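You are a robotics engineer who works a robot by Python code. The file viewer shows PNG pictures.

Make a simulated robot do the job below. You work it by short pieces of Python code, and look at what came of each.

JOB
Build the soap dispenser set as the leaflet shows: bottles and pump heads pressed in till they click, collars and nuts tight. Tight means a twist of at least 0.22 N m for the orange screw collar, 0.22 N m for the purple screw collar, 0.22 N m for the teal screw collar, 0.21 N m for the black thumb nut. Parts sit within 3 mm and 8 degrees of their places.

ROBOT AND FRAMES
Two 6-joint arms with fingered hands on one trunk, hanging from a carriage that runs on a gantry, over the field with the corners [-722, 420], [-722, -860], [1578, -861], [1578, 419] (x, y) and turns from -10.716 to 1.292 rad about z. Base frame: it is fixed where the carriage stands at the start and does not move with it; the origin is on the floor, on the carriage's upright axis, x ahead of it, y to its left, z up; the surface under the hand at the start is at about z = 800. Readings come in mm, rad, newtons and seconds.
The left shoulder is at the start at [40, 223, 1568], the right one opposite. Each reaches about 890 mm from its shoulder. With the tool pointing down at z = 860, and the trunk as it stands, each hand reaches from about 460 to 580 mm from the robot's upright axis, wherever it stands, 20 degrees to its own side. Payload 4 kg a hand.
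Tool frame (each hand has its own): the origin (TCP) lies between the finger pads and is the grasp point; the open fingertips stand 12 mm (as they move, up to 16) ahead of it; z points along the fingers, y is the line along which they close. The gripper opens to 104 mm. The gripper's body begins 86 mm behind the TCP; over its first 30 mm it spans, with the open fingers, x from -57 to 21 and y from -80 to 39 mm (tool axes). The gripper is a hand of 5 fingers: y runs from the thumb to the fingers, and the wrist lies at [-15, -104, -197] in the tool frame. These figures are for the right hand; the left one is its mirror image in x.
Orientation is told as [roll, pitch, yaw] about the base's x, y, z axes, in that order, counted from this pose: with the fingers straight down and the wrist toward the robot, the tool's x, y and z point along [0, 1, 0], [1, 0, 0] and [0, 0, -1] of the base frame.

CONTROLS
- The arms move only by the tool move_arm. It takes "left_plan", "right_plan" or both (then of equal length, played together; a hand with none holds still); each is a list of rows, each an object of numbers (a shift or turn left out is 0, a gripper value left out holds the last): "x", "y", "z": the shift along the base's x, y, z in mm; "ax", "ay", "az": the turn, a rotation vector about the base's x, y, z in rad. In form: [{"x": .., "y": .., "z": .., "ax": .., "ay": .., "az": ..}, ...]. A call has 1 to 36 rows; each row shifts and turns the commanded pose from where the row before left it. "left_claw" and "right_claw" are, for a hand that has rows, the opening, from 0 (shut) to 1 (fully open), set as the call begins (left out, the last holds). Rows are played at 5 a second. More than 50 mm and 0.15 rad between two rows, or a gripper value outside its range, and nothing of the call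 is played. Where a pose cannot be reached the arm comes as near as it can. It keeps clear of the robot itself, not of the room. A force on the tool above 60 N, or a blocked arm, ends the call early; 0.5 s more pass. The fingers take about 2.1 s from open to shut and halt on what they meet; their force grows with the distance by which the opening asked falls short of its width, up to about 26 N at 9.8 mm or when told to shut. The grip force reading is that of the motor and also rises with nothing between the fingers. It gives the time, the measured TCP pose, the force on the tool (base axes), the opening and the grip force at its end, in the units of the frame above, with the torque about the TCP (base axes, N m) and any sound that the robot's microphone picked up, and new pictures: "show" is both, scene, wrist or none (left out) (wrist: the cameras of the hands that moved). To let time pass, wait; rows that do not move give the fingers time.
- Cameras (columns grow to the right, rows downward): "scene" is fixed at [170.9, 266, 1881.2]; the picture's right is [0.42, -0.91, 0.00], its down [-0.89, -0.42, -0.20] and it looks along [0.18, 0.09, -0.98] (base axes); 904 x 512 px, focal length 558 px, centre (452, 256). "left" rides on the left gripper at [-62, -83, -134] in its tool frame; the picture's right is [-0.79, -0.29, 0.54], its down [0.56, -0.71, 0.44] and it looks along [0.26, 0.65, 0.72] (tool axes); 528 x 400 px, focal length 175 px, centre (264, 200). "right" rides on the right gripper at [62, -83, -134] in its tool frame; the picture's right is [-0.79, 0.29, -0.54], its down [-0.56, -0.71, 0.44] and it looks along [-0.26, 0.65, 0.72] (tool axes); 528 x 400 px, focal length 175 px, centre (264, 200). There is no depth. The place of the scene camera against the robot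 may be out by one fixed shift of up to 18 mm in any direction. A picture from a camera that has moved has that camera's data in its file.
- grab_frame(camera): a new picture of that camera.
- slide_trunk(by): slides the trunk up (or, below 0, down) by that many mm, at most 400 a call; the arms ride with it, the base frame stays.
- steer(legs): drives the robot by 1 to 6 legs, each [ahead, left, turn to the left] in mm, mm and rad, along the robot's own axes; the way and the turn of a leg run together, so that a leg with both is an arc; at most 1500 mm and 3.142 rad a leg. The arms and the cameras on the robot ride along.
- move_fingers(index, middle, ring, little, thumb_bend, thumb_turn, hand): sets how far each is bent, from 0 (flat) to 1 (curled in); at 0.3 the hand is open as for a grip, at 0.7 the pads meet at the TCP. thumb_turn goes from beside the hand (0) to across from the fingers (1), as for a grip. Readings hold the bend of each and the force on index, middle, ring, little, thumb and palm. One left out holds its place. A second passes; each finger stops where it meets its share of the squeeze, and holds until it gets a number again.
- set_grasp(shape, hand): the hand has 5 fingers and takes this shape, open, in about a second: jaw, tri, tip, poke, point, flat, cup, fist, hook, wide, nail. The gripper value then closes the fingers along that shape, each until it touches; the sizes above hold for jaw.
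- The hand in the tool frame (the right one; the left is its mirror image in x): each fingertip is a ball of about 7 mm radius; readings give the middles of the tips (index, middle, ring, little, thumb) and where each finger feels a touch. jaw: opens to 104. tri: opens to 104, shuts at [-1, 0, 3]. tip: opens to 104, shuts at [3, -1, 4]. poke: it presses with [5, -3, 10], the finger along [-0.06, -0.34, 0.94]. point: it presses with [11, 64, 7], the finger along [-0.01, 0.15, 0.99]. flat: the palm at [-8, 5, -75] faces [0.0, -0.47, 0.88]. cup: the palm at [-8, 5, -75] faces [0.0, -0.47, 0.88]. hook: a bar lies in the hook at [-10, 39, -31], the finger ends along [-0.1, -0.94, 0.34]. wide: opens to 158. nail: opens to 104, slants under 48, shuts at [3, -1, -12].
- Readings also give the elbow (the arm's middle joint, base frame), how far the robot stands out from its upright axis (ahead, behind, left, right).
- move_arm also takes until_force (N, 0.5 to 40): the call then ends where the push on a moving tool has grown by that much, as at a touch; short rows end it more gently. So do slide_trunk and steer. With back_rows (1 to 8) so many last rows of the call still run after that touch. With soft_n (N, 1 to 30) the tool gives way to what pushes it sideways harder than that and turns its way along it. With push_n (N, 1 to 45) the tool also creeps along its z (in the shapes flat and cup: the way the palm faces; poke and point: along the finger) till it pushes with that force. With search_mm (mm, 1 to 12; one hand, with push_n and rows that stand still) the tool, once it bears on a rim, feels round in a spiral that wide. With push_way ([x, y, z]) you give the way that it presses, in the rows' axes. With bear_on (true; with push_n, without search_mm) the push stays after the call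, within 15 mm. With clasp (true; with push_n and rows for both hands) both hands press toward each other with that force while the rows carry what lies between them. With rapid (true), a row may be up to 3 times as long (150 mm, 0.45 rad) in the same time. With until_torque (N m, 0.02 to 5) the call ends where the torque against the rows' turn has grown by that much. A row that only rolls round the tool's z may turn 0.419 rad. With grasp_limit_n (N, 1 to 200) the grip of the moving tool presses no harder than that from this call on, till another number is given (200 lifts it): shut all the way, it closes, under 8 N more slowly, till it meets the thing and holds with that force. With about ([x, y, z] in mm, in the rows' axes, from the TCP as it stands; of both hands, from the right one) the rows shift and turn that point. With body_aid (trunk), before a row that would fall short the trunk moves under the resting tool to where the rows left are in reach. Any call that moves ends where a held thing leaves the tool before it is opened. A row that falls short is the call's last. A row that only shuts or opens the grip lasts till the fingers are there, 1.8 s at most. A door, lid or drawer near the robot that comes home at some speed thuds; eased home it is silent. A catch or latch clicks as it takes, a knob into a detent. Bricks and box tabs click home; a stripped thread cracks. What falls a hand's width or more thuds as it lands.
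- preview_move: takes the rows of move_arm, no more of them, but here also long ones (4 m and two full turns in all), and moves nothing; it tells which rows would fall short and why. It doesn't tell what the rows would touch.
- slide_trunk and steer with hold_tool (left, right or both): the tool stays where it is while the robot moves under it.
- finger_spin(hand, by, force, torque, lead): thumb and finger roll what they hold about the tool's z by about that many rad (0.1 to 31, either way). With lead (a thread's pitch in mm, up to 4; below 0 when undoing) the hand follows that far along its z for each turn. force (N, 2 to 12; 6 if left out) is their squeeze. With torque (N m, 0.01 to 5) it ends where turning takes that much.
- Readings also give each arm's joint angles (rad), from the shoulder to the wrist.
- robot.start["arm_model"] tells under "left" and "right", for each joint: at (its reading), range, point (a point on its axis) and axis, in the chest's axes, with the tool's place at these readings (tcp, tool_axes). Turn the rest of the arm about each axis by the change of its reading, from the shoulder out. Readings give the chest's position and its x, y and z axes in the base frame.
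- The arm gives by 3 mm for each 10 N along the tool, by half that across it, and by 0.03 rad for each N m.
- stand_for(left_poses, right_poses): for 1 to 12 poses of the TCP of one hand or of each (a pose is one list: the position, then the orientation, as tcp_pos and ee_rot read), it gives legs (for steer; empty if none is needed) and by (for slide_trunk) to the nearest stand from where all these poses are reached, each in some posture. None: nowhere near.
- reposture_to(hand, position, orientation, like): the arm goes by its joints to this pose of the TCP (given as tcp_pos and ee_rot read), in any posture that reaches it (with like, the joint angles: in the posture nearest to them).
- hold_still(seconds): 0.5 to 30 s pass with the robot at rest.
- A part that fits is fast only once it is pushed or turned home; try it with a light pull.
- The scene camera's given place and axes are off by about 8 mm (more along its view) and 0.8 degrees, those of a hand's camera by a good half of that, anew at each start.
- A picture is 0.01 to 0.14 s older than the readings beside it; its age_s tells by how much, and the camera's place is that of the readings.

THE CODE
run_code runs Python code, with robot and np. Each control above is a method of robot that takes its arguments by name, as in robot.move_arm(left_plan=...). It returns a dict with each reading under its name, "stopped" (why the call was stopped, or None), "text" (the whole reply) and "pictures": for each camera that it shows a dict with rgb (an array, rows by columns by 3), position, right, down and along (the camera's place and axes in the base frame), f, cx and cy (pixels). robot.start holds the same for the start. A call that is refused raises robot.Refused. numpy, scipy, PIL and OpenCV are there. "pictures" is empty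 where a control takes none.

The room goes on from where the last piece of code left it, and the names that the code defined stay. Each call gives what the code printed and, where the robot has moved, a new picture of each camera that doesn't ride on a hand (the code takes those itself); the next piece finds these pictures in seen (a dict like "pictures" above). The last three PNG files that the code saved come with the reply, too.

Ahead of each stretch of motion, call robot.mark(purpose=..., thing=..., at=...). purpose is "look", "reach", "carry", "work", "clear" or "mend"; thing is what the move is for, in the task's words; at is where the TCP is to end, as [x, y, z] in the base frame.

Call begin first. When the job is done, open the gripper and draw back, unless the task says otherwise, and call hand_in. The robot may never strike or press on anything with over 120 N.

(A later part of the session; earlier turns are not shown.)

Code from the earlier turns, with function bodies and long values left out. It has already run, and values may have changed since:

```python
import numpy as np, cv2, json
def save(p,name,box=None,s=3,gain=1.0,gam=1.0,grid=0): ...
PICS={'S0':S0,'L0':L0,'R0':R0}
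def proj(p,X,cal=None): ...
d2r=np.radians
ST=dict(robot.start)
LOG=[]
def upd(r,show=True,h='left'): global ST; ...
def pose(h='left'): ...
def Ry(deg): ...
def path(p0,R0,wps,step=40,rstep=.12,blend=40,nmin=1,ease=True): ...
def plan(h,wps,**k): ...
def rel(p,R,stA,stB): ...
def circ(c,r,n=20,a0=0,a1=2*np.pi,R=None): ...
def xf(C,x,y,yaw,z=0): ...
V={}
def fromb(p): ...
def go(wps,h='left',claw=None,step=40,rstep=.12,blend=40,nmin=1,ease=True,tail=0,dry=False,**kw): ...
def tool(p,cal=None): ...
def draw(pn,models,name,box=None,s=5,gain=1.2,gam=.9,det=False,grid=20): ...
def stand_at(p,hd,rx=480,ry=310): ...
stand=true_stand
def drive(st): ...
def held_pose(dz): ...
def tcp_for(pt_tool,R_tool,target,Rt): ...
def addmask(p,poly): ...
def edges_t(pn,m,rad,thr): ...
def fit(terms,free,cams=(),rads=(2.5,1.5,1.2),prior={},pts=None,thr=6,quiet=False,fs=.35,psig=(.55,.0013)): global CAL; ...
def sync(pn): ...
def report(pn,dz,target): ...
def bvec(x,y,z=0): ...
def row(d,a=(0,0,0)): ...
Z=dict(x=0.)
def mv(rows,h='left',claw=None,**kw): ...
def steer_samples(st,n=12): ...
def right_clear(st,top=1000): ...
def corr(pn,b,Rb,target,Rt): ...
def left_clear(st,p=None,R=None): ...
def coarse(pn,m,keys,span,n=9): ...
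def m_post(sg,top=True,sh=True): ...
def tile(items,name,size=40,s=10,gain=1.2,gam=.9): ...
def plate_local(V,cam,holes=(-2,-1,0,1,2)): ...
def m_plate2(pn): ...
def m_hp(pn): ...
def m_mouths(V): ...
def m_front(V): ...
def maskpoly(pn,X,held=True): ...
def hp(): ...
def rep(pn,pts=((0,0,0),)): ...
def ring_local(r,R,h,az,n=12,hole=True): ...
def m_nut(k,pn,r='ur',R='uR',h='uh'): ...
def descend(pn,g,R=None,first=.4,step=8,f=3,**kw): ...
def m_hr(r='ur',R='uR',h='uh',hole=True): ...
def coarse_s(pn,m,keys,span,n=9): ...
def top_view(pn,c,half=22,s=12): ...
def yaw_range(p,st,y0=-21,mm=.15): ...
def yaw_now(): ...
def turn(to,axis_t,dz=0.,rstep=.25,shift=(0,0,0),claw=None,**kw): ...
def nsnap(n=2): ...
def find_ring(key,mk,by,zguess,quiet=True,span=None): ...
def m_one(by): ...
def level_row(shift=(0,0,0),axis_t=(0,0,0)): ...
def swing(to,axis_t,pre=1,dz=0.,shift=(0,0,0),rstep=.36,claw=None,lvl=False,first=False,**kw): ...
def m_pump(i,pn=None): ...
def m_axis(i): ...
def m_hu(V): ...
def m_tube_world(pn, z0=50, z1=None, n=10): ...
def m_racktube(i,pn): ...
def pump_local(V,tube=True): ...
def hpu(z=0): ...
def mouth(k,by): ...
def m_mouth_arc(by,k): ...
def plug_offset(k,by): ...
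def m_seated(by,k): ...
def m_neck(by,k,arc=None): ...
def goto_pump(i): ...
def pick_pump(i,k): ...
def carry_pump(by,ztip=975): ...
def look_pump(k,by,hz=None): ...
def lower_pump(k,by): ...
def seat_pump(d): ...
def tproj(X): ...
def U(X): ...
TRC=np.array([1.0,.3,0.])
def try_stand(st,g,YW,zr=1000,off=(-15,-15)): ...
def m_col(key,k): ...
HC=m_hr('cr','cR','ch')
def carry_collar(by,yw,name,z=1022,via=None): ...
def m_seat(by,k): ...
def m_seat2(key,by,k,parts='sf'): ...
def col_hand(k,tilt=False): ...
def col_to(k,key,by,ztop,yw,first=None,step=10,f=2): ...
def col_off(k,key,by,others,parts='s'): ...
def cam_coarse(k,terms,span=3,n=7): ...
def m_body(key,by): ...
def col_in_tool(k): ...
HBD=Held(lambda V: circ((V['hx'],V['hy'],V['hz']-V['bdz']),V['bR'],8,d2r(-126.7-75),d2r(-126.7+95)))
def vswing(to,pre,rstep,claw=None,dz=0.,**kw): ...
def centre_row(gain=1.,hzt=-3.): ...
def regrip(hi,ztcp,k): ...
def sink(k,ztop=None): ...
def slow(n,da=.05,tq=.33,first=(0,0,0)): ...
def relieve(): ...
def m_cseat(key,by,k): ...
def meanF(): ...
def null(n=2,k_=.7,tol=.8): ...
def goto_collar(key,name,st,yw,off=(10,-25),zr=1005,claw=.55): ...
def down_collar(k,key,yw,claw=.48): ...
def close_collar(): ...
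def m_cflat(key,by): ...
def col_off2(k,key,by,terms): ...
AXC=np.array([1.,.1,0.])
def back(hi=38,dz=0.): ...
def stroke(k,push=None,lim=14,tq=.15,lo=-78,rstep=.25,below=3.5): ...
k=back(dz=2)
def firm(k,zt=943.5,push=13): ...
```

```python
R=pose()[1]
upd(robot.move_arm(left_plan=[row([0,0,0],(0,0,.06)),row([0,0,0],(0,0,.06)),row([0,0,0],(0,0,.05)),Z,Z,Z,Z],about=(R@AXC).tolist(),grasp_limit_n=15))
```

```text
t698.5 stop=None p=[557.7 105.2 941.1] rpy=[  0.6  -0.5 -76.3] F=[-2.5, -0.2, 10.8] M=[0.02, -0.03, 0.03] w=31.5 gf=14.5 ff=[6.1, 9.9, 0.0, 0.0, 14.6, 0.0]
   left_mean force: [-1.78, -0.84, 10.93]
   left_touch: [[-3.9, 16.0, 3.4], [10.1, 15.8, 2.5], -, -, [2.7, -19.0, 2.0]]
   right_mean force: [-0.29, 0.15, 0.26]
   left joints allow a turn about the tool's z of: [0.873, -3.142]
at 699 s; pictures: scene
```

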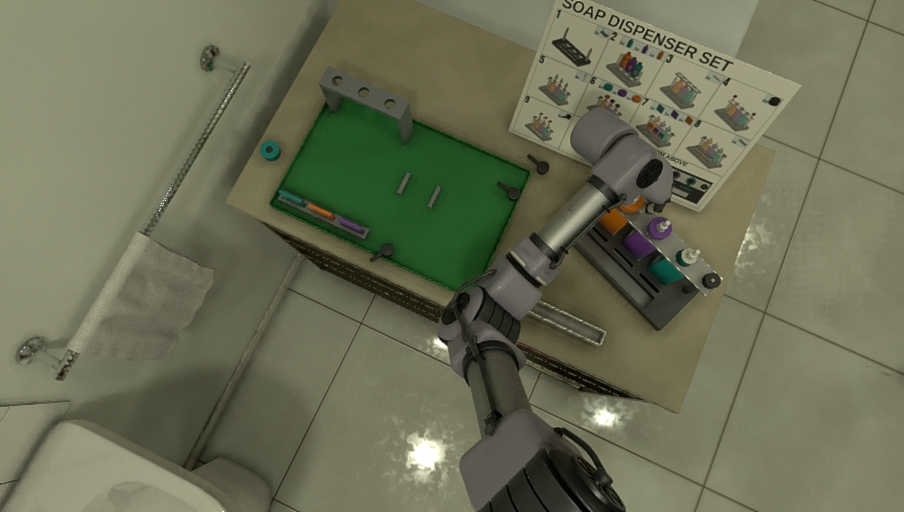

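```python
def ease(Fz=5.,k_=.5):
    F=meanF();dF=max(0,F[2]-Fz);up=dF*.5
    s_=np.array([k_*(F[0]+.28*dF),k_*F[1],0])
    mv([row(s_*.7+[0,0,up*.5]),row(s_*.3+[0,0,up*.5]),Z,Z,Z,Z]);return meanF()
F=ease()
if np.hypot(F[0],F[1])>.8: F=ease()
```

```text
t699.8 stop=None p=[557.8 105.2 941.6] rpy=[  0.2  -0.2 -76. ] F=[-0.2, -0.7, 6.0] M=[0.04, -0.03, -0.08] w=31.3 gf=15.1 ff=[6.4, 9.4, 0.1, 0.0, 13.6, 0.0]
   left_mean force: [0.65, -0.94, 5.07]
   left_touch: [[-3.9, 15.3, 2.7], [10.7, 16.3, 3.6], -, -, [1.8, -18.9, 1.8]]
   right_mean force: [-0.25, -0.18, -0.07]
   left joints allow a turn about the tool's z of: [0.873, -3.142]
t701.1 stop=None p=[558.2 105.1 941.6] rpy=[  0.3  -0.2 -76.2] F=[-0.1, 0.3, 6.5] M=[0.07, -0.04, -0.16] w=31.4 gf=14.9 ff=[6.7, 8.4, 0.0, 0.0, 13.4, 0.0]
   left_mean force: [-0.33, 0.49, 6.42]
   left_touch: [[-4.8, 16.1, 3.1], [10.1, 16.1, 2.8], -, -, [1.6, -18.9, 2.8]]
   right_mean force: [0.08, -0.14, 0.24]
   left joints allow a turn about the tool's z of: [0.873, -3.142]
at 701 s; pictures: scene
```

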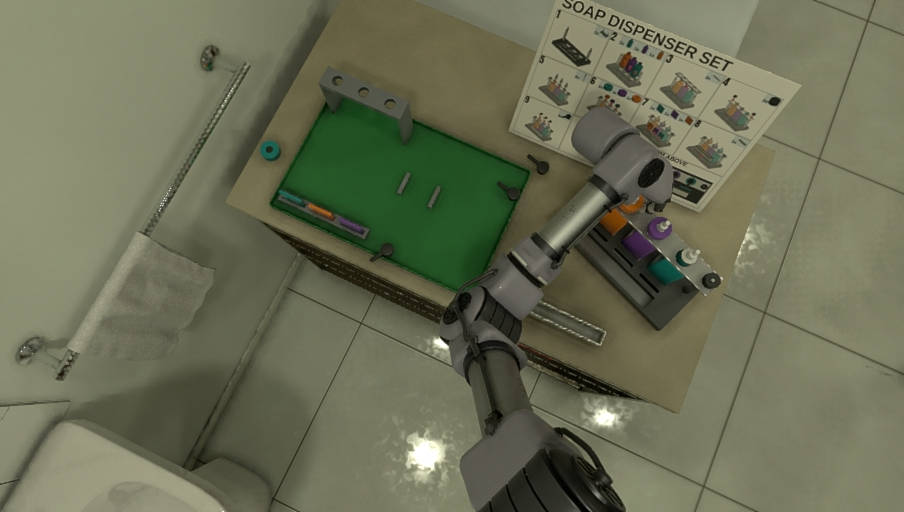

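```python
R=pose()[1]
upd(robot.move_arm(left_plan=[row([0,0,.3],(0,0,-.035)),row([0,0,.3],(0,0,-.035)),Z,Z,Z,Z],about=(R@AXC).tolist()))
F=meanF()
if np.hypot(F[0],F[1])>.9: F=ease()
assert np.hypot(F[0],F[1])<1.1
robot.mark(purpose='clear',thing='orange screw collar',at=[558,105,1010])
mv([row([.3,0,0]),row([.3,0,1]),row([0,0,4]),row([0,0,10]),row([0,0,18]),row([0,0,22]),row([0,0,18])],claw=.45)
k=nsnap(3);KO=k;save(PICS[k],'/tmp/a.png',(224,170,400,330),5,1.3,.9,20)
```

```text
t702.4 stop=None p=[557.4 105.6 940.6] rpy=[  0.6  -0.3 -80. ] F=[2.5, -0.3, 3.3] M=[0.0, 0.01, -0.08] w=31.6 gf=14.8 ff=[6.0, 8.7, 0.0, 0.0, 12.8, 0.0]
   left_mean force: [1.91, -0.22, 3.53]
   left_touch: [[-4.0, 15.9, 3.2], [9.7, 15.6, 3.0], -, -, [0.2, -19.4, 2.2]]
   right_mean force: [0.16, 0.16, 0.2]
   left joints allow a turn about the tool's z of: [0.698, -3.142]
t703.7 stop=None p=[557.6 105.5 940.5] rpy=[  0.5  -0.2 -80. ] F=[-0.1, 1.2, 4.2] M=[0.05, 0.02, -0.03] w=31.6 gf=15.2 ff=[6.1, 8.3, 0.0, 0.0, 13.4, 0.0]
   left_mean force: [1.05, 0.49, 4.27]
   left_touch: [[-5.6, 16.1, 2.6], [9.4, 16.1, 2.8], -, -, [0.1, -18.8, 2.6]]
   right_mean force: [0.05, 0.09, -0.32]
   left joints allow a turn about the tool's z of: [0.698, -3.142]
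Traceback (most recent call last):
  File "code177", line 6, in <module>
    assert np.hypot(F[0],F[1])<1.1
           ^^^^^^^^^^^^^^^^^^^^^^^
AssertionError
at 704 s; pictures: scene
```

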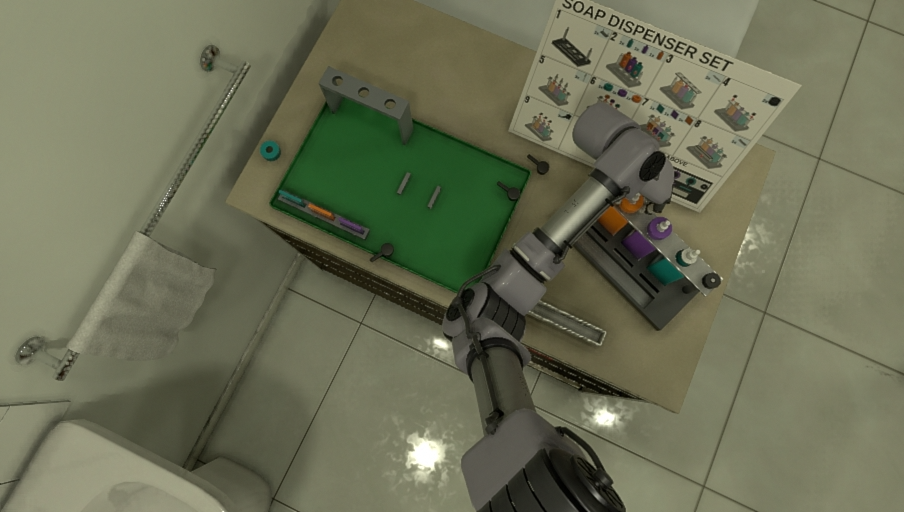

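```python
mv([row([.9,.25,0]),Z,Z,Z])
F=meanF()
assert np.hypot(F[0],F[1])<1.3
def let_go(name,claw=.45):
    p0,_=pose();robot.mark(purpose='clear',thing=name,at=[p0[0],p0[1],p0[2]+70])
    mv([row([.3,0,0]),row([.3,0,1]),row([0,0,4]),row([0,0,10]),row([0,0,18]),row([0,0,22]),row([0,0,18])],claw=claw)
let_go('orange screw collar')
k=nsnap(3);KO=k;save(PICS[k],'/tmp/a.png',(224,170,400,330),5,1.3,.9,20)
```

```text
t704.6 stop=None p=[557.7 105.5 940.4] rpy=[  0.4  -0.3 -80. ] F=[-1.2, -0.2, 5.2] M=[0.0, 0.0, -0.06] w=31.6 gf=15.0 ff=[6.5, 8.4, 0.0, 0.0, 13.9, 0.0]
   left_mean force: [-1.52, -0.13, 4.98]
   left_touch: [[-5.0, 15.6, 3.3], [8.9, 15.9, 2.2], -, -, [-0.2, -18.8, 1.4]]
   right_mean force: [0.25, 0.14, 0.04]
   left joints allow a turn about the tool's z of: [0.698, -3.142]
Traceback (most recent call last):
  File "code178", line 4, in <module>
    assert np.hypot(F[0],F[1])<1.3
           ^^^^^^^^^^^^^^^^^^^^^^^
AssertionError
at 705 s; pictures: scene
```

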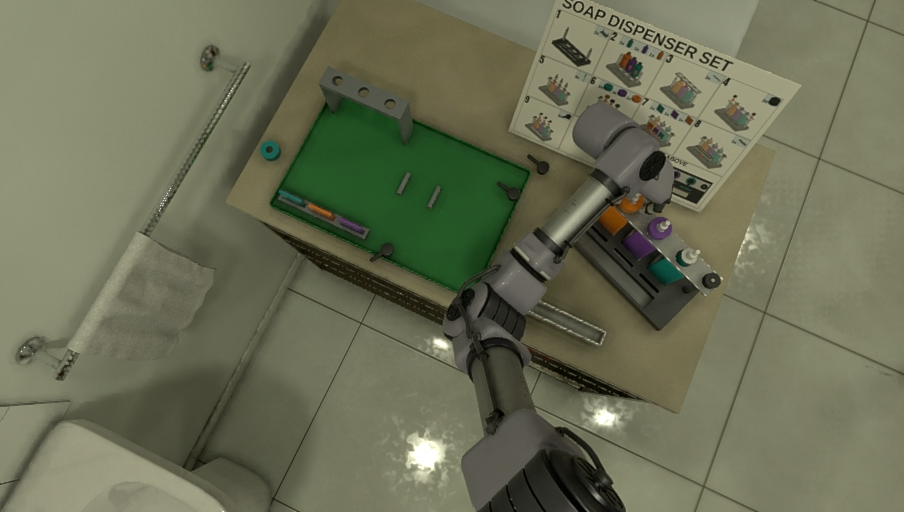

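```python
def let_go(name,claw=.45,sx=0.):
    p0,_=pose();robot.mark(purpose='clear',thing=name,at=[p0[0],p0[1],p0[2]+70])
    mv([row([sx,0,.8]),row([0,0,1]),row([0,0,4]),row([0,0,10]),row([0,0,18]),row([0,0,22]),row([0,0,18])],claw=claw)
let_go('orange screw collar',sx=-.2)
k=nsnap(3);KO=k;save(PICS[k],'/tmp/a.png',(224,170,400,330),5,1.3,.9,20)
gT=np.array([V['cTx'],V['cTy'],0])
for st,yw in[((-30,135,8),55),((0,130,8),55),((20,125,8),60),((0,130,8),70)]:
    s=(st[0],st[1],d2r(st[2]),stand()[3]);try_stand(s,gT,yw,off=(20,-110));right_clear(s,990)
```

```text
t708.1 stop=None p=[ 557.7  106.4 1011.8] rpy=[  0.3  -0.3 -79.9] F=[0.4, 0.6, 0.4] M=[-0.02, -0.04, 0.01] w=46.2 gf=0.1 ff=[0.1, 0.0, 0.0, 0.0, 0.0, 0.1]
   left joints allow a turn about the tool's z of: [0.524, -2.793]
[-30 135] 8 yaw 55 ride [ 620.  221. 1000.]
left n=17 err=0.0 margin=0.45 maxjump=0.12 q=[ 0.26  0.4   1.67 -0.06 -1.47  0.8 ] elbow=[ 226.  231. 1092.] elbow max y=306 min z=1092
left n=17 err=0.0 margin=0.56 maxjump=0.08 q=[ 0.37  0.44  0.8  -0.03 -0.71  0.77] elbow=[  99.  526. 1112.] elbow max y=546 min z=1093
right hand: to assembly 94, to leaflet 285, end [ 457. -209.  996.] lowest 960.0
[  0 130] 8 yaw 55 ride [ 596.  239. 1000.]
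left n=17 err=0.0 margin=0.45 maxjump=0.12 q=[ 0.16  0.48  1.77  0.   -1.48  0.85] elbow=[ 203.  264. 1094.] elbow max y=322 min z=1094
left n=17 err=0.0 margin=0.55 maxjump=0.07 q=[ 0.26  0.48  0.94  0.02 -0.74  0.79] elbow=[  92.  529. 1104.] elbow max y=555 min z=1095
right hand: to assembly 67, to leaflet 267, end [ 487. -214.  996.] lowest 960.0
[ 20 125] 8 yaw 60 ride [ 581.  253. 1000.]
left n=18 err=0.0 margin=0.45 maxjump=0.12 q=[ 0.11  0.51  1.81 -0.01 -1.52  0.95] elbow=[ 193.  277. 1095.] elbow max y=332 min z=1095
left n=17 err=0.0 margin=0.50 maxjump=0.07 q=[ 0.2   0.5   0.99 -0.01 -0.79  0.91] elbow=[  96.  527. 1101.] elbow max y=555 min z=1097
right hand: to assembly 50, to leaflet 257, end [ 507. -219.  996.] lowest 960.0
[  0 130] 8 yaw 70 ride [ 596.  239. 1000.]
left n=20 err=0.0 margin=0.41 maxjump=0.12 q=[ 0.23  0.39  1.69 -0.17 -1.6   1.02] elbow=[ 217.  230. 1088.] elbow max y=316 min z=1087
left n=17 err=0.0 margin=0.43 maxjump=0.08 q=[ 0.31  0.44  0.87 -0.16 -0.85  1.1 ] elbow=[ 112.  518. 1104.] elbow max y=539 min z=1089
right hand: to assembly 67, to leaflet 267, end [ 487. -214.  996.] lowest 960.0
at 708 s; pictures: scene, a.png
```

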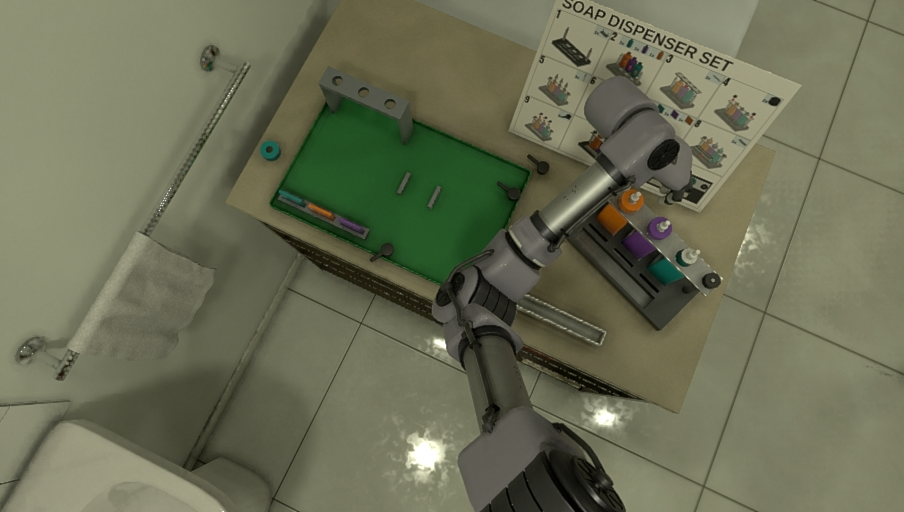

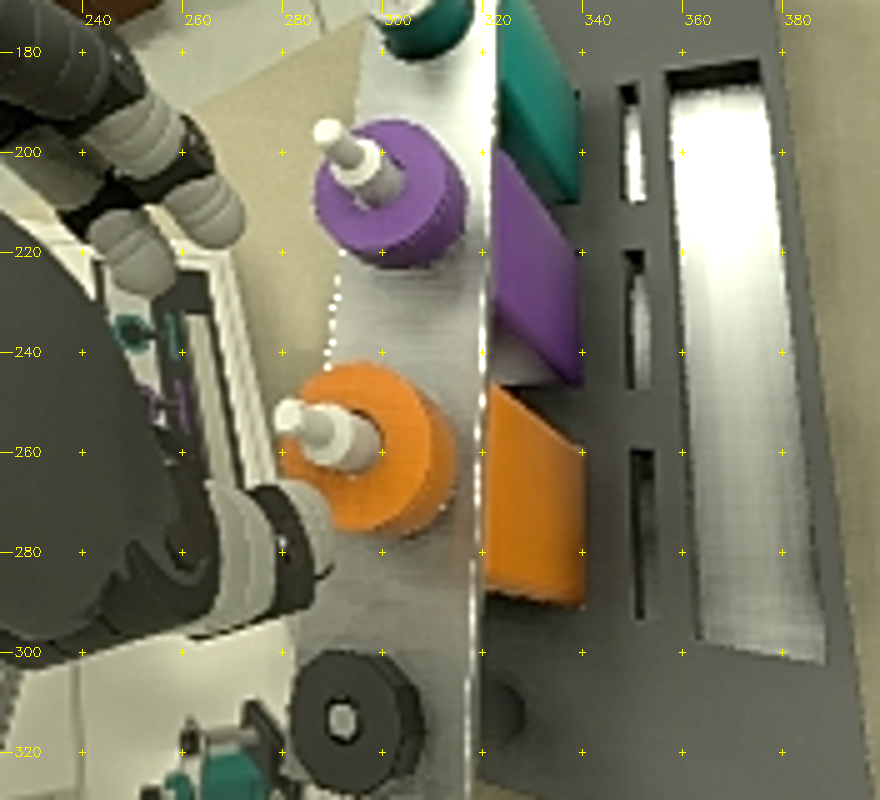

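```python
fit([(KO,m_front),(KO,m_cseat('qO',68,KO)),(KO,m_cseat('qP',0,KO))],['qOx','qOy','qPx','qPy','bx','by','bw'],(KO,),rads=(3,1.5,1.2),thr=5,prior=dict(bx=3,by=3,bw=1,qOx=1,qOy=1,qPx=1,qPy=1))
def hand_pts(op=56):
    o=op/2+8;P_=[]
    for x in(-21,57):
        for z in np.arange(-60,-200,-10): P_.append([x,min(69+1.09*(z+60),69),z])
    P_+=[[x,o+7+d_,z] for x in(-17,20) for d_,z in((0,3),(10,-14),(20,-33),(24,-55))]+[[58,45,-35],[58,55,-55],[-87,-83,-134],[-62,-60,-134]]
    return np.array(P_,float)
def rail_clear(pl):
    H_=hand_pts();return min(np.hypot((p+H_@R.T)[:,1]-836,(p+H_@R.T)[:,2]-974).min()-10 for p,R in pl)
SCT=(-10,130,d2r(8),stand()[3]);YW=72
c=np.array([V['cTx'],V['cTy'],V['cTz']]);g=c-Ry(YW)@TRC
wp=[((g[0]+10,g[1]-78,900),Ry(YW)),((g[0]+2,g[1]-22,850),None)]
pr=(g[0]+20,g[1]-115,1005)
pl=path(np.array(pr),Ry(YW),wp+[((g[0],g[1],838),None),((g[0],g[1],815),None)],step=8,blend=20)
print('rail',rail_clear(pl))
robot.mark(purpose='reach',thing='teal screw collar',at=[g[0],g[1],815])
p1,R1=rel(pr,Ry(YW),SCT,stand());assert left_clear(SCT,p1,R1)>40 and rail_clear(pl)>12
go([(p1,R1)],claw=.52,rstep=.14)
drive(SCT)
go(wp,step=30,blend=25)
k=nsnap(3)
coarse(k,m_col('cT',k),['cTx','cTy'],[4,4])
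fit([(k,m_col('cT',k))],['cTx','cTy'],rads=(2,1.2),thr=5)
draw(k,[m_col('cT',k)],'/tmp/b.png',s=2,box=(0,0,528,400),det=True)
```

```text
qOx=0.10(0.32), qOy=0.47(0.32), qPx=0.24(0.32), qPy=0.08(0.35), bx=535.53(0.61), by=43.52(0.61), bw=-22.23(0.13)
L122 [-0.1  -0.1  -0.56] [-0.   -0.01 -0.  ] sd [0.54 0.54 0.34]
L122:82:0.17 L122:22:0.14 L122:28:0.16
rail 20.144755027539
left: leaflet 101 way [[603.0, 229.0], [587.0, 317.0], [563.0, 402.0], [532.0, 485.0], [494.0, 565.0], [449.0, 641.0]] [ 424.  678. 1005.]
t711.9 stop=None p=[ 604.   230.4 1005.6] rpy=[ 0.   0.1 44.4] F=[0.6, 0.6, -0.4] M=[-0.01, 0.01, 0.01] w=52.5 gf=0.1 ff=[0.0, 0.0, 0.0, 0.0, 0.0, 0.0]
   left joints allow a turn about the tool's z of: [2.793, -0.873]
t713.9 stop=None p=[ 425.7  679.5 1005.1] rpy=[-0.2  0.1 71.9] F=[1.0, 0.4, -0.4] M=[-0.01, 0.02, 0.0] w=52.5 gf=0.1 ff=[0.1, 0.0, 0.0, 0.1, 0.0, 0.0]
   stand [  -9.    132.8     0.14 1390.5 ] wanted [ -10.    130.      0.14 1390.8 ]
t716.1 stop=None p=[405.7 769.4 849.2] rpy=[-0.2  0.1 71.9] F=[-0.6, -0.1, 0.1] M=[0.0, -0.01, 0.03] w=52.5 gf=0.0 ff=[0.1, 0.0, 0.1, 0.0, 0.1, 0.0]
   left joints allow a turn about the tool's z of: [1.745, -0.873]
coarse {'cTx': np.float64(402.1), 'cTy': np.float64(794.2)}
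cTx=402.37(0.18), cTy=794.56(0.20)
L123:30:0.16
/tmp/b.png box [0, 0, 528, 400] s 2
at 716 s; pictures: scene, b.png
```

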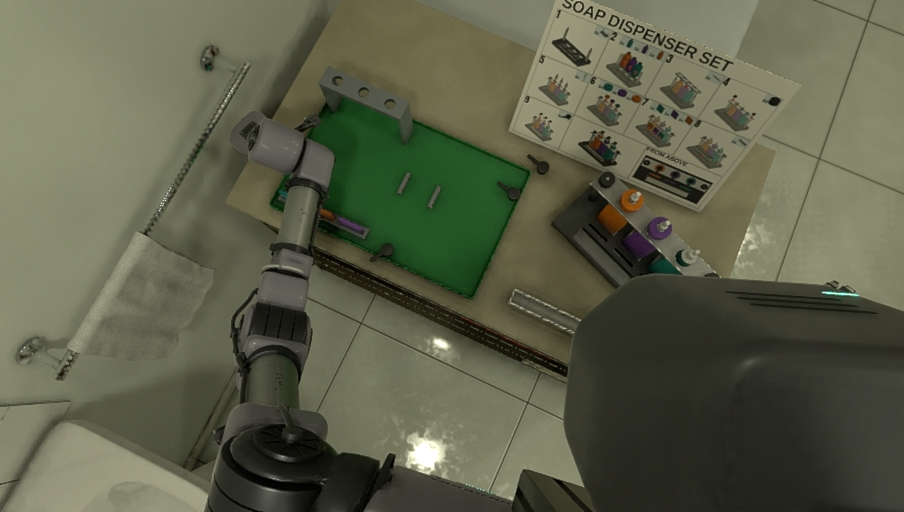

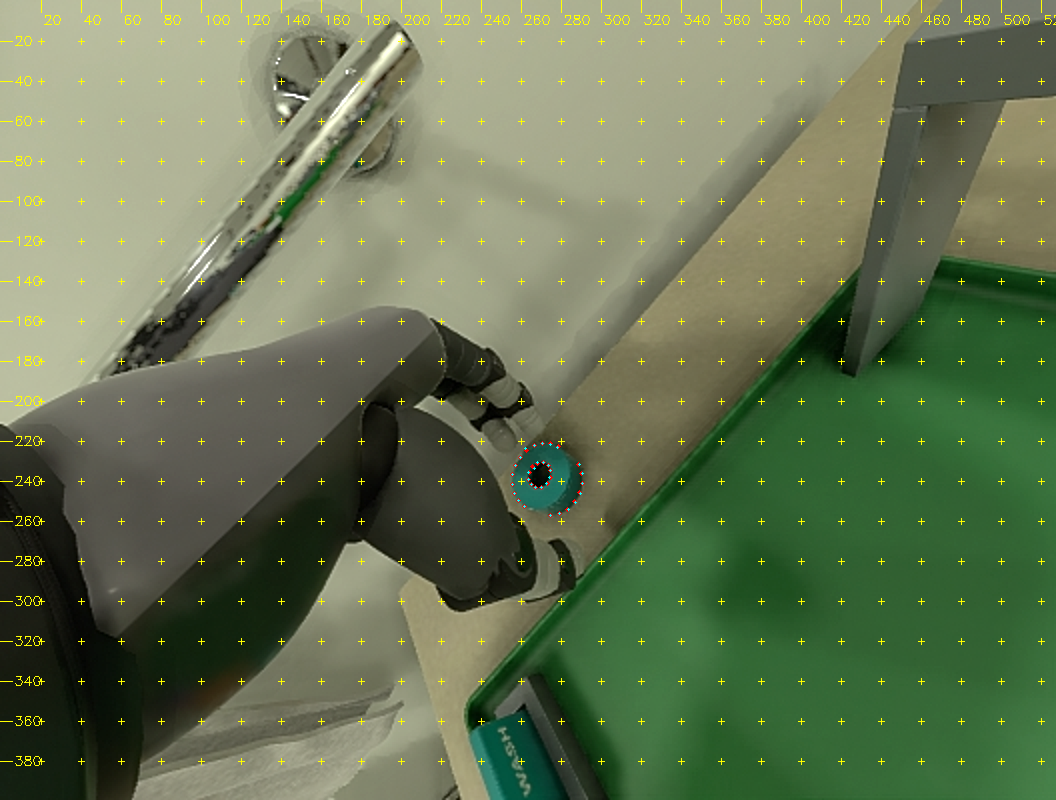

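```python
KL2=k
print(proj(PICS[k],np.array([[x,836,974] for x in(400,450,500)])))
c=np.array([V['cTx'],V['cTy'],V['cTz']]);g=c-Ry(YW)@TRC;g[2]=c[2]-.8
sync(k)
go([((g[0],g[1],836),Ry(YW)),(g,None)],step=9,blend=5,ease=False,until_force=3)
assert LOG[-1]['stopped'] is None
k=nsnap(2);V.update(hx=1.,hy=.3,hrx=0,hry=0,hz=tool(PICS[k])[0][2]-c[2])
coarse(k,HC,['hx','hy'],[4,4],n=9);fit([(k,HC)],['hx','hy'],rads=(1.5,1.2));print(hp()[0])
close_collar()
k=nsnap(2)
coarse(k,HC,['hx','hy'],[4,4],n=9);fit([(k,HC)],['hx','hy'],rads=(1.5,1.2))
draw(k,[HC],'/tmp/b.png',s=8,box=(224,200,320,290),det=True)
```

```text
[[112.11 134.12]
 [159.13  76.13]
 [207.82  16.08]]
t718.3 stop=None p=[404.1 794.1 816.6] rpy=[ 0.2 -0.2 71.8] F=[0.0, -0.3, -0.7] M=[-0.02, 0.0, -0.05] w=52.5 gf=0.0 ff=[0.0, 0.1, 0.0, 0.0, 0.0, 0.0]
   left joints allow a turn about the tool's z of: [1.222, -0.524]
coarse {'hx': np.float64(0.0), 'hy': np.float64(-0.7)}
hx=0.49(0.16), hy=-0.49(0.17)
L124:27:0.16
[ 0.49 -0.49  0.13]
t720.0 stop=None p=[403.7 793.8 814.5] rpy=[-0.2  0.1 71.8] F=[0.0, -0.3, 0.5] M=[-0.01, 0.01, 0.0] w=29.2 gf=11.6 ff=[6.1, 4.4, 0.0, 0.0, 10.3, 0.0]
   left_mean force: [-0.12, -0.12, 0.09]
   left_touch: [[-5.1, 16.7, 4.1], [9.6, 17.6, 3.8], -, -, [1.9, -18.2, 3.2]]
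   right_mean force: [-0.02, 0.06, -0.02]
   left joints allow a turn about the tool's z of: [1.222, -0.524]
coarse {'hx': np.float64(2.5), 'hy': np.float64(1.5)}
hx=2.76(0.19), hy=1.83(0.19)
L125:23:0.17
/tmp/b.png box [224, 200, 320, 290] s 8
at 720 s; pictures: scene, b.png
```

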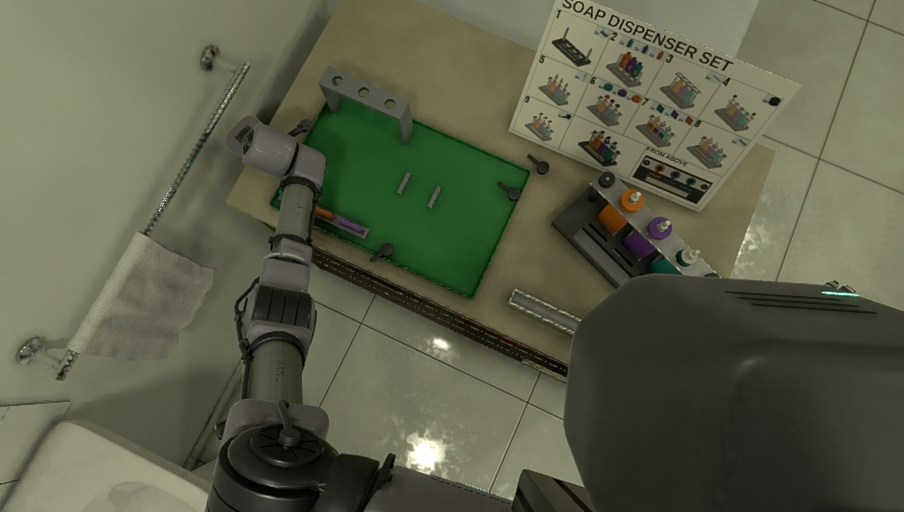

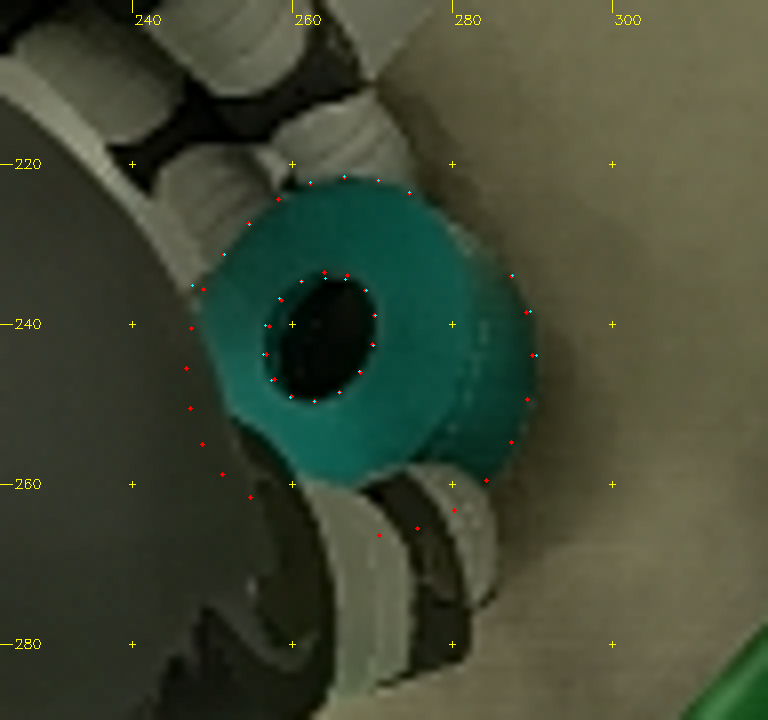

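```python
p0,_=pose();V['hz']=-2.
P_=fromb([.7,-67,0]);st=stand_at(P_,-21,500,360);b,_=hp();tg=np.array([P_[0],P_[1],1015])-Ry(25)@[b[0],b[1],0]
p1,R1=rel(tg,Ry(25),st,stand())
via=[((p0[0],p0[1],840),None),((p0[0]+10,p0[1]-80,885),None)]
pl,rows=plan('left',via+[(p1,R1)],step=10,blend=[15,35]);print('rail',rail_clear(pl));assert rail_clear(pl)>12 and left_clear(st,p1,R1)>40
robot.mark(purpose='carry',thing='teal screw collar',at=[P_[0],P_[1],952])
go(via+[(p1,R1)],step=30,blend=[15,35])
drive(st);k=nsnap(4)
col_hand(k)
draw(k,[HC,m_seat2('qT',-68,k),m_front],'/tmp/b.png',s=5,box=(200,170,420,370))
```

```text
rail 17.81477829693654
left: leaflet 172 way [[437.0, 556.0], [472.0, 455.0], [498.0, 351.0], [514.0, 245.0], [520.0, 138.0], [516.0, 31.0]] [ 510.  -22. 1015.]
t722.9 stop=None p=[ 438.5  557.  1017.9] rpy=[ 0.4 -0.3 54.1] F=[0.4, -0.4, 0.3] M=[0.01, -0.02, -0.04] w=26.4 gf=15.1 ff=[9.0, 6.0, 0.0, 0.0, 14.2, 0.0]
   left_touch: [[-4.4, 15.6, 4.2], [9.4, 15.1, 3.9], -, -, [0.8, -19.1, 2.9]]
   left joints allow a turn about the tool's z of: [2.443, -1.047]
t725.3 stop=None p=[ 512.3  -16.7 1016.5] rpy=[ 0.3 -0.2 26.1] F=[-0.2, -1.2, 0.1] M=[0.04, 0.0, -0.01] w=26.3 gf=15.2 ff=[8.9, 6.0, 0.0, 0.1, 14.0, 0.0]
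   left_touch: [[-4.8, 16.5, 3.6], [9.0, 16.0, 2.8], -, -, [0.9, -19.0, 3.0]]
   stand [ -83.   -181.5    -0.35 1389.1 ] wanted [ -84.98 -175.66   -0.37 1390.5 ]
hx=2.41(0.19), hy=0.86(0.17)
L126:27:0.13
/tmp/b.png box [200, 170, 420, 370] s 5
at 725 s; pictures: scene, b.png
```

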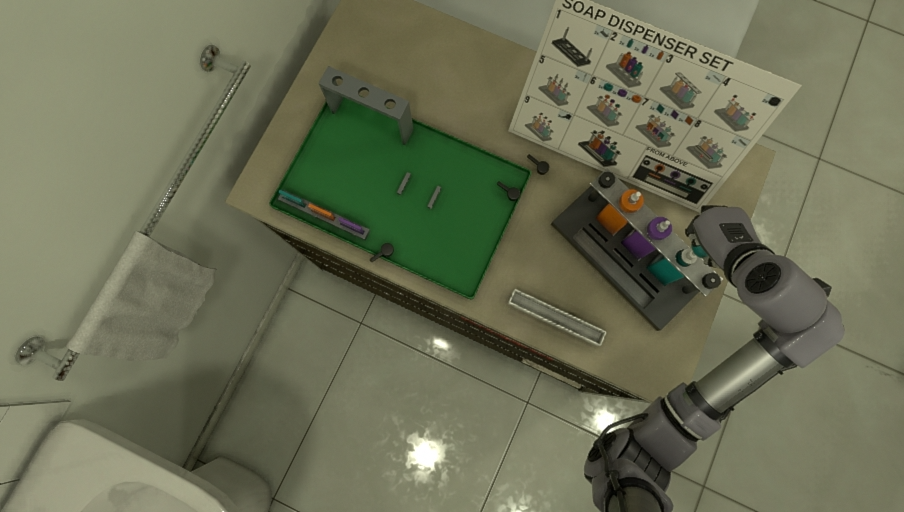

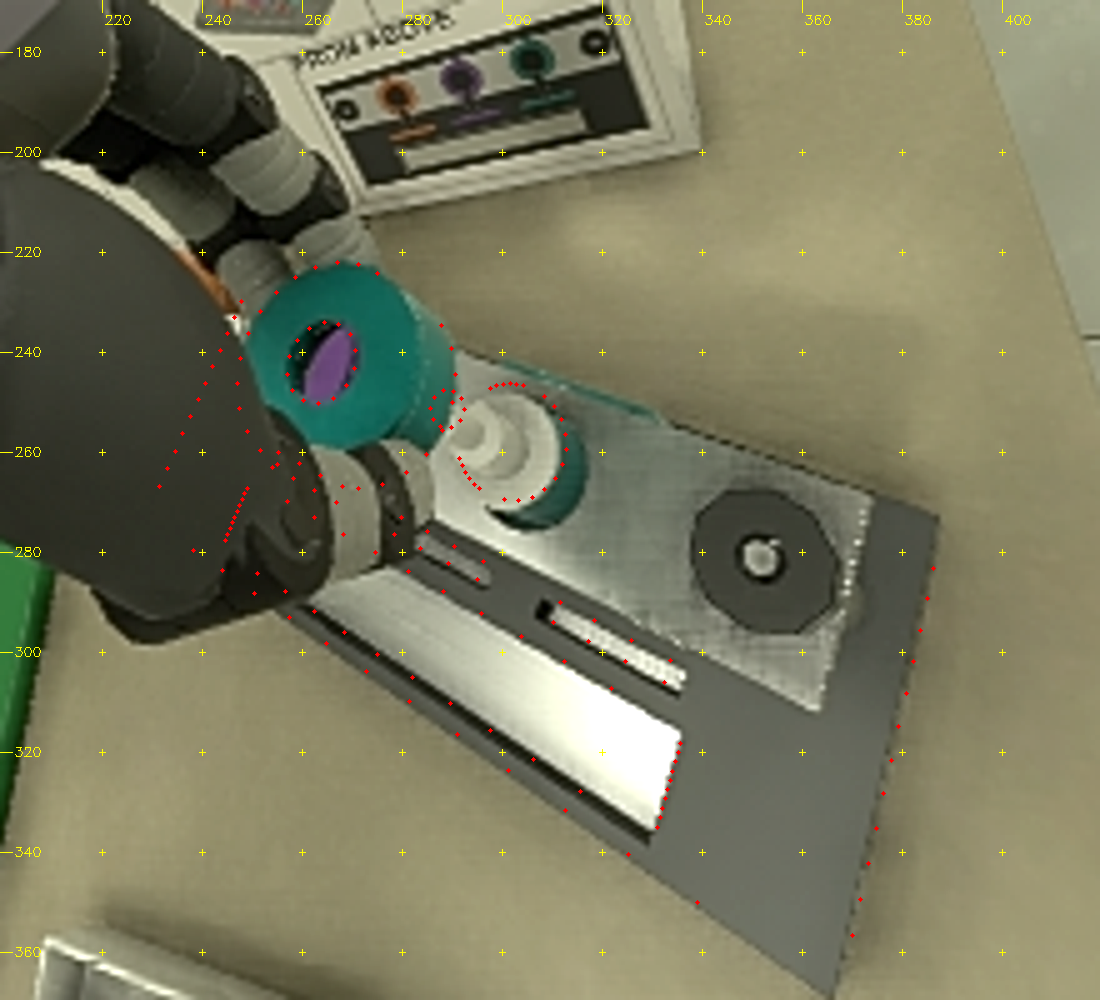

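```python
V['qTx'],V['qTy']=0.,0.
V['sTx'],V['sTy'],V['sTz']=0.,-125.2,938.3
def m_studT(V): return xf(circ((V['sTx'],V['sTy'],V['sTz']),V['sr'],10),V['bx'],V['by'],V['bw'])
fit([(k,m_seat2('qT',-68,k,'f')),(k,m_studT)],['qTx','qTy','sTx','sTy'],rads=(2.5,1.5,1.2),thr=5,prior=dict(qTx=2,qTy=2,sTx=2,sTy=2))
draw(k,[m_seat2('qT',-68,k),m_studT],'/tmp/a.png',s=8,box=(275,230,375,300))
col_to(k,'qT',-68,965,25,first=998)
k=nsnap(3);col_hand(k)
d,zt=col_off2(k,'qT',-68,[m_studT])
draw(k,[HC,m_seat2('qT',-68,k,'s'),m_studT],'/tmp/b.png',s=7,box=(234,210,394,320))
```

```text
qTx=-1.43(0.20), qTy=1.51(0.26), sTx=-1.17(0.32), sTy=-124.00(0.28)
L126:21:0.19 L126:10:0.29
/tmp/a.png box [275, 230, 375, 300] s 8
t728.5 stop=None p=[509.5 -21.1 963.9] rpy=[-0.2 -0.3 25.1] F=[0.1, 0.2, 0.4] M=[0.04, -0.01, -0.01] w=26.3 gf=14.9 ff=[8.8, 6.1, 0.0, 0.1, 14.1, 0.0]
   left_touch: [[-4.5, 16.2, 3.9], [9.2, 15.9, 2.4], -, -, [1.4, -19.1, 3.3]]
   left joints allow a turn about the tool's z of: [2.443, -1.222]
hx=1.76(0.19), hy=0.61(0.19)
L127:24:0.28
cam coarse [-1.   0.   1.5]
L127 [-0.59  0.71 -0.02] [-0. -0.  0.] sd [0.24 0.32 0.58]
L127:10:0.38 L127:9:0.12
collar top [508.45 -18.1  965.88] off [-0.59 -0.62]
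/tmp/b.png box [234, 210, 394, 320] s 7
at 729 s; pictures: scene, a.png, b.png
```

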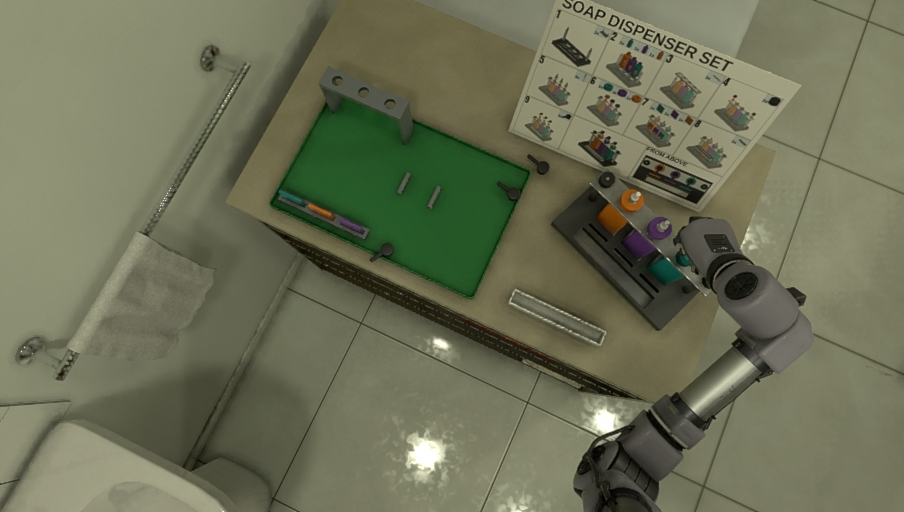

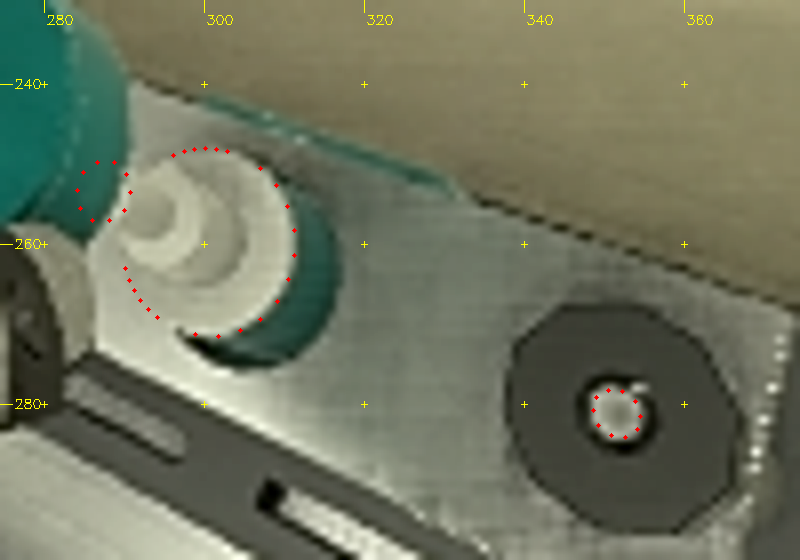

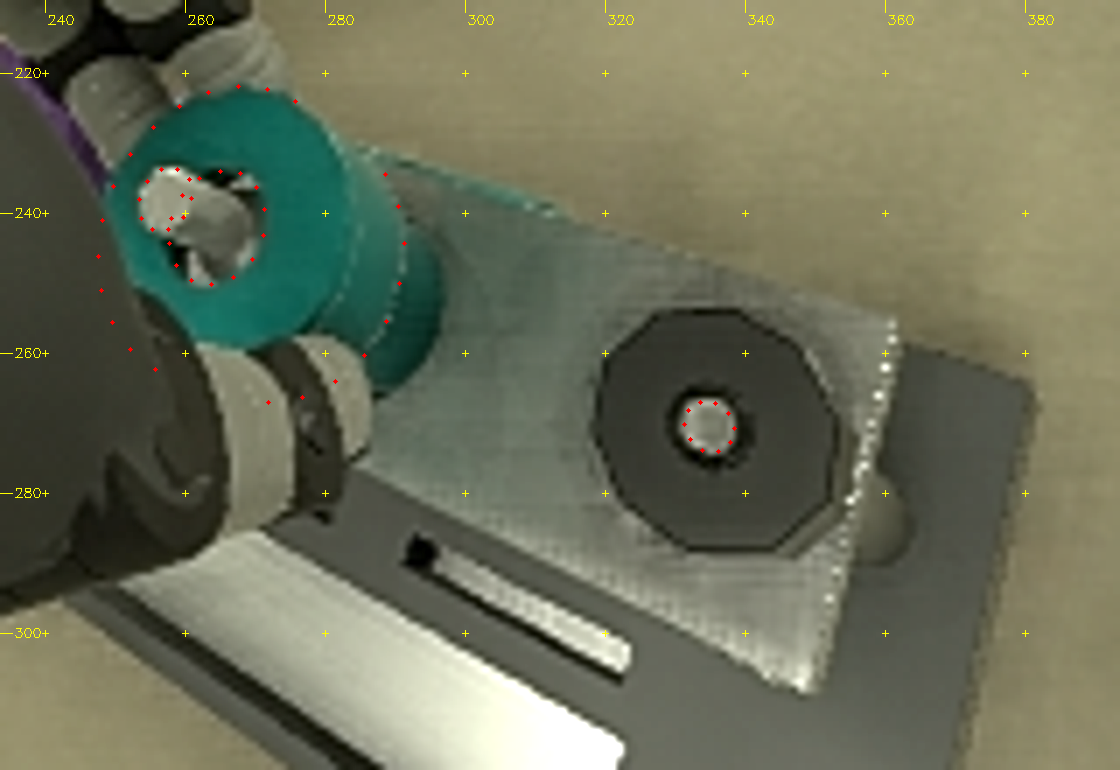

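```python
mv([row([d[0]*.6,d[1]*.6,-2]),row([0,0,-2.8]),row([0,0,-2.8]),row([0,0,-2.8])],until_force=2.5)
robot.mark(purpose='work',thing='teal screw collar',at=[509,-18,943])
AXC=np.array([V['hx'],V['hy'],0.])
vswing(-85,[Z,Z,Z],.22,push_n=4,until_torque=.2)
print('collar top',ST['left_tcp_pos'][2]-V['hz'])
AXC=np.array([1.,.1,0.])
k=nsnap(2);save(PICS[k],'/tmp/a.png',(200,170,380,330),5,1.3,.9,20)
```

```text
t729.7 stop=None p=[511.1 -19.1 953.7] rpy=[-0.2 -0.3 25.1] F=[0.5, -0.6, 0.7] M=[0.01, -0.04, 0.0] w=26.3 gf=15.1 ff=[9.0, 5.9, 0.0, 0.1, 14.6, 0.0]
   left_touch: [[-4.1, 15.7, 3.6], [9.5, 15.8, 3.3], -, -, [0.2, -19.3, 3.4]]
   left joints allow a turn about the tool's z of: [2.618, -1.222]
   heard: pop
t732.9 yaw=-85 rp=[ 0.2 -0.3] p=[509.4, -17.4, 952.6] F=[-0.4, -0.4, 1.6] M=[-0.1, 0.02, 0.04] w=27.2 ff=[9.5, 7.4, 0.0, 0.0, 15.4, 0.1] stop=None []
collar top 954.6
at 733 s; pictures: scene, a.png
```

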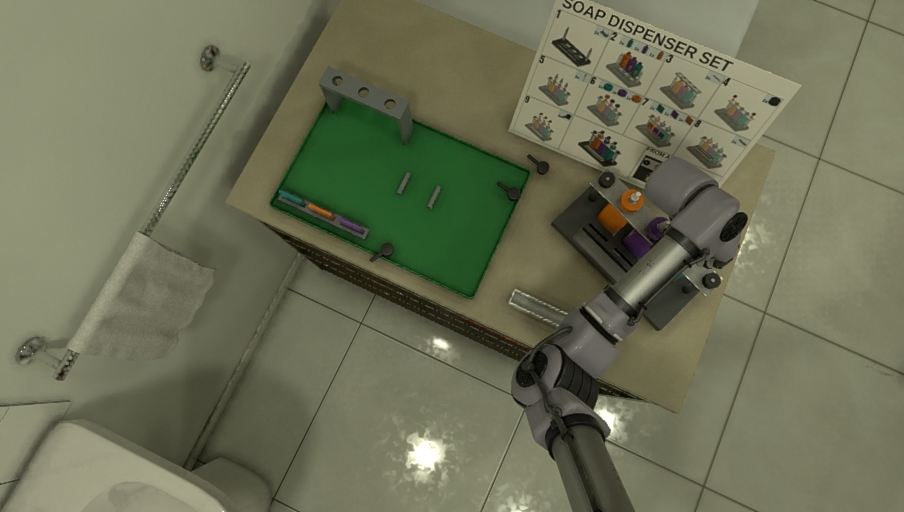

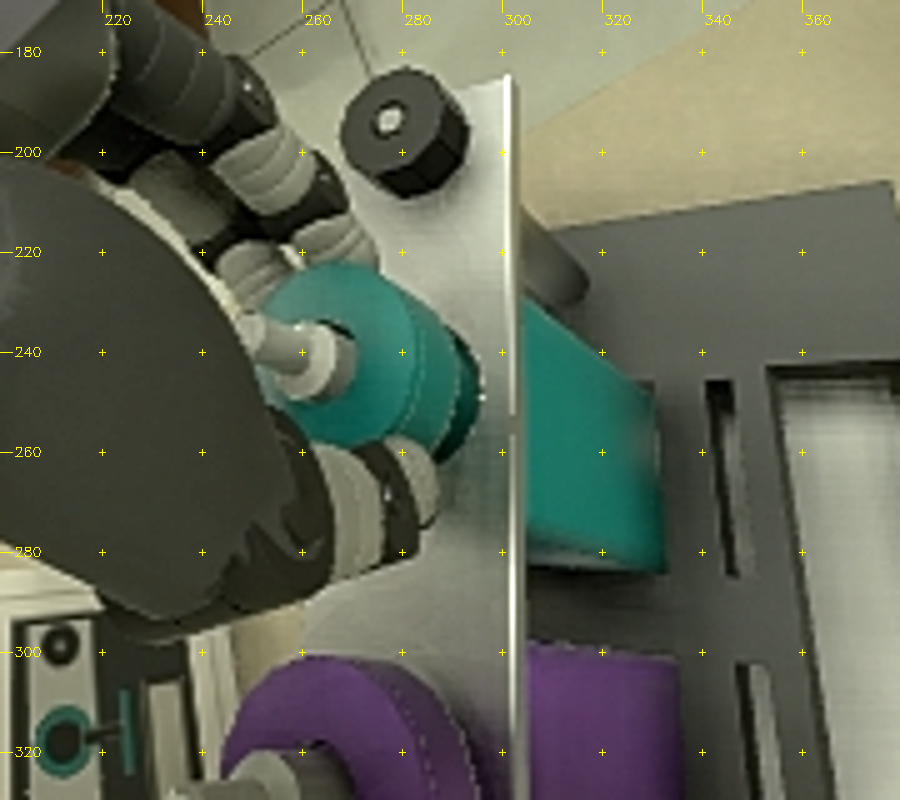

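```python
ZT=[954.0];done=0
for i in range(7):
    k=back(hi=32,dz=.5)
    if 'heard' in LOG[-1]['text'] or ZT[0]<947.4: break
    r=stroke(k,push=3.5,tq=.2,rstep=.21,below=2.5,lo=-85);done+=1
    if r['stopped']: break
print(ZT,done)
draw(k,[HC,HBD],'/tmp/b.png',s=9,box=(234,205,304,275),det=True)
```

```text
t736.4 yaw=32 rp=[-0.3 -0.1] p=[510.2, -18.9, 951.7] F=[-0.6, 0.3, 0.1] M=[-0.02, -0.03, 0.04] w=46.7 ff=[0.1, 0.0, 0.0, 0.0, 0.0, 0.0] stop=None []
   L129: collar in tool [ 0.39  1.03 -2.6 ], body stands out 7.0
t739.8 yaw=-85 rp=[ 0.5 -0.2] p=[511.2, -19.4, 946.3] F=[-0.8, -1.7, 2.7] M=[-0.09, -0.03, 0.05] w=29.2 ff=[8.0, 5.7, 0.1, 0.0, 11.9, 0.0] stop=None []
t743.5 yaw=32 rp=[0.2 0.3] p=[511.3, -18.2, 946.8] F=[0.3, -0.4, 0.1] M=[-0.02, 0.0, 0.01] w=47.4 ff=[0.1, 0.0, 0.0, 0.1, 0.1, 0.0] stop=None []
   L130: collar in tool [ 0.72 -0.21 -5.57], body stands out 7.7
t747.1 yaw=-85 rp=[ 0.  -0.5] p=[510.6, -18.7, 946.9] F=[-2.2, 0.1, 2.0] M=[-0.05, 0.02, 0.03] w=28.6 ff=[6.6, 7.0, 0.0, 0.0, 13.4, 0.0] stop=None []
t750.7 yaw=32 rp=[-0.1 -0.2] p=[511.4, -17.6, 945.1] F=[0.3, -0.3, 0.6] M=[-0.02, -0.01, -0.01] w=46.8 ff=[0.0, 0.1, 0.1, 0.0, 0.0, 0.0] stop=None []
   L131: collar in tool [ 0.84  0.83 -6.05], body stands out 8.3
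t754.2 yaw=-85 rp=[ 0.3 -0.5] p=[510.6, -17.7, 946.2] F=[-0.9, -0.4, 1.7] M=[0.0, -0.01, 0.06] w=31.6 ff=[7.4, 5.3, 0.0, 0.0, 12.0, 0.1] stop=None []
t757.8 yaw=32 rp=[ 0.2 -0.2] p=[512.5, -17.0, 948.0] F=[-0.1, -1.0, -0.2] M=[0.03, 0.03, -0.02] w=46.7 ff=[0.0, 0.1, 0.0, 0.0, 0.0, 0.0] stop=None []
   L132: collar in tool [ 0.44  0.6  -2.77], body stands out 9.6
t762.6 yaw=-85 rp=[0.1 0. ] p=[512.9, -16.4, 946.5] F=[-1.3, -1.0, 2.3] M=[-0.07, 0.0, 0.01] w=29.5 ff=[5.8, 8.6, 0.0, 0.0, 13.5, 0.0] stop=None []
t766.1 yaw=32 rp=[-0.3  0.3] p=[512.9, -16.5, 946.3] F=[-0.5, 1.1, 0.2] M=[0.0, 0.01, -0.02] w=47.3 ff=[0.0, 0.0, 0.0, 0.0, 0.0, 0.1] stop=None []
   L133: collar in tool [ 0.23  1.87 -3.81], body stands out 9.0
t769.6 yaw=-85 rp=[ 0.6 -0.7] p=[514.0, -15.1, 942.0] F=[-0.6, -0.7, 4.2] M=[-0.05, -0.01, 0.09] w=27.6 ff=[9.0, 6.2, 0.1, 0.0, 13.5, 0.0] stop=None []
t773.5 yaw=32 rp=[ 0.  -0.2] p=[514.2, -15.5, 942.0] F=[-0.9, 0.9, -0.1] M=[-0.01, -0.01, -0.02] w=46.3 ff=[0.0, 0.0, 0.0, 0.0, 0.0, 0.0] stop=None []
   L134: collar in tool [ 1.57 -0.16 -6.62], body stands out 9.6
t777.8 yaw=-85 rp=[ 0.5 -0.3] p=[512.3, -15.3, 944.9] F=[-0.6, -1.2, 3.7] M=[-0.01, 0.01, 0.04] w=29.3 ff=[8.4, 6.9, 0.0, 0.0, 14.0, 0.0] stop=None []
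t781.3 yaw=32 rp=[ 0.3 -0.1] p=[513.2, -15.8, 943.2] F=[0.2, 0.1, 0.0] M=[0.02, -0.03, -0.01] w=47.3 ff=[0.1, 0.0, 0.1, 0.0, 0.0, 0.1] stop=None []
   L135: collar in tool [-0.05  0.98 -5.65], body stands out 10.2
t785.6 yaw=-85 rp=[ 0.3 -0.2] p=[511.5, -15.9, 943.6] F=[-1.4, -0.5, 3.9] M=[0.0, -0.02, 0.06] w=30.9 ff=[7.3, 5.9, 0.1, 0.0, 12.5, 0.0] stop=None ['heard: snap']
[np.float64(948.2618410440888)] 7
/tmp/b.png box [234, 205, 304, 275] s 9
at 786 s; pictures: scene, b.png
```

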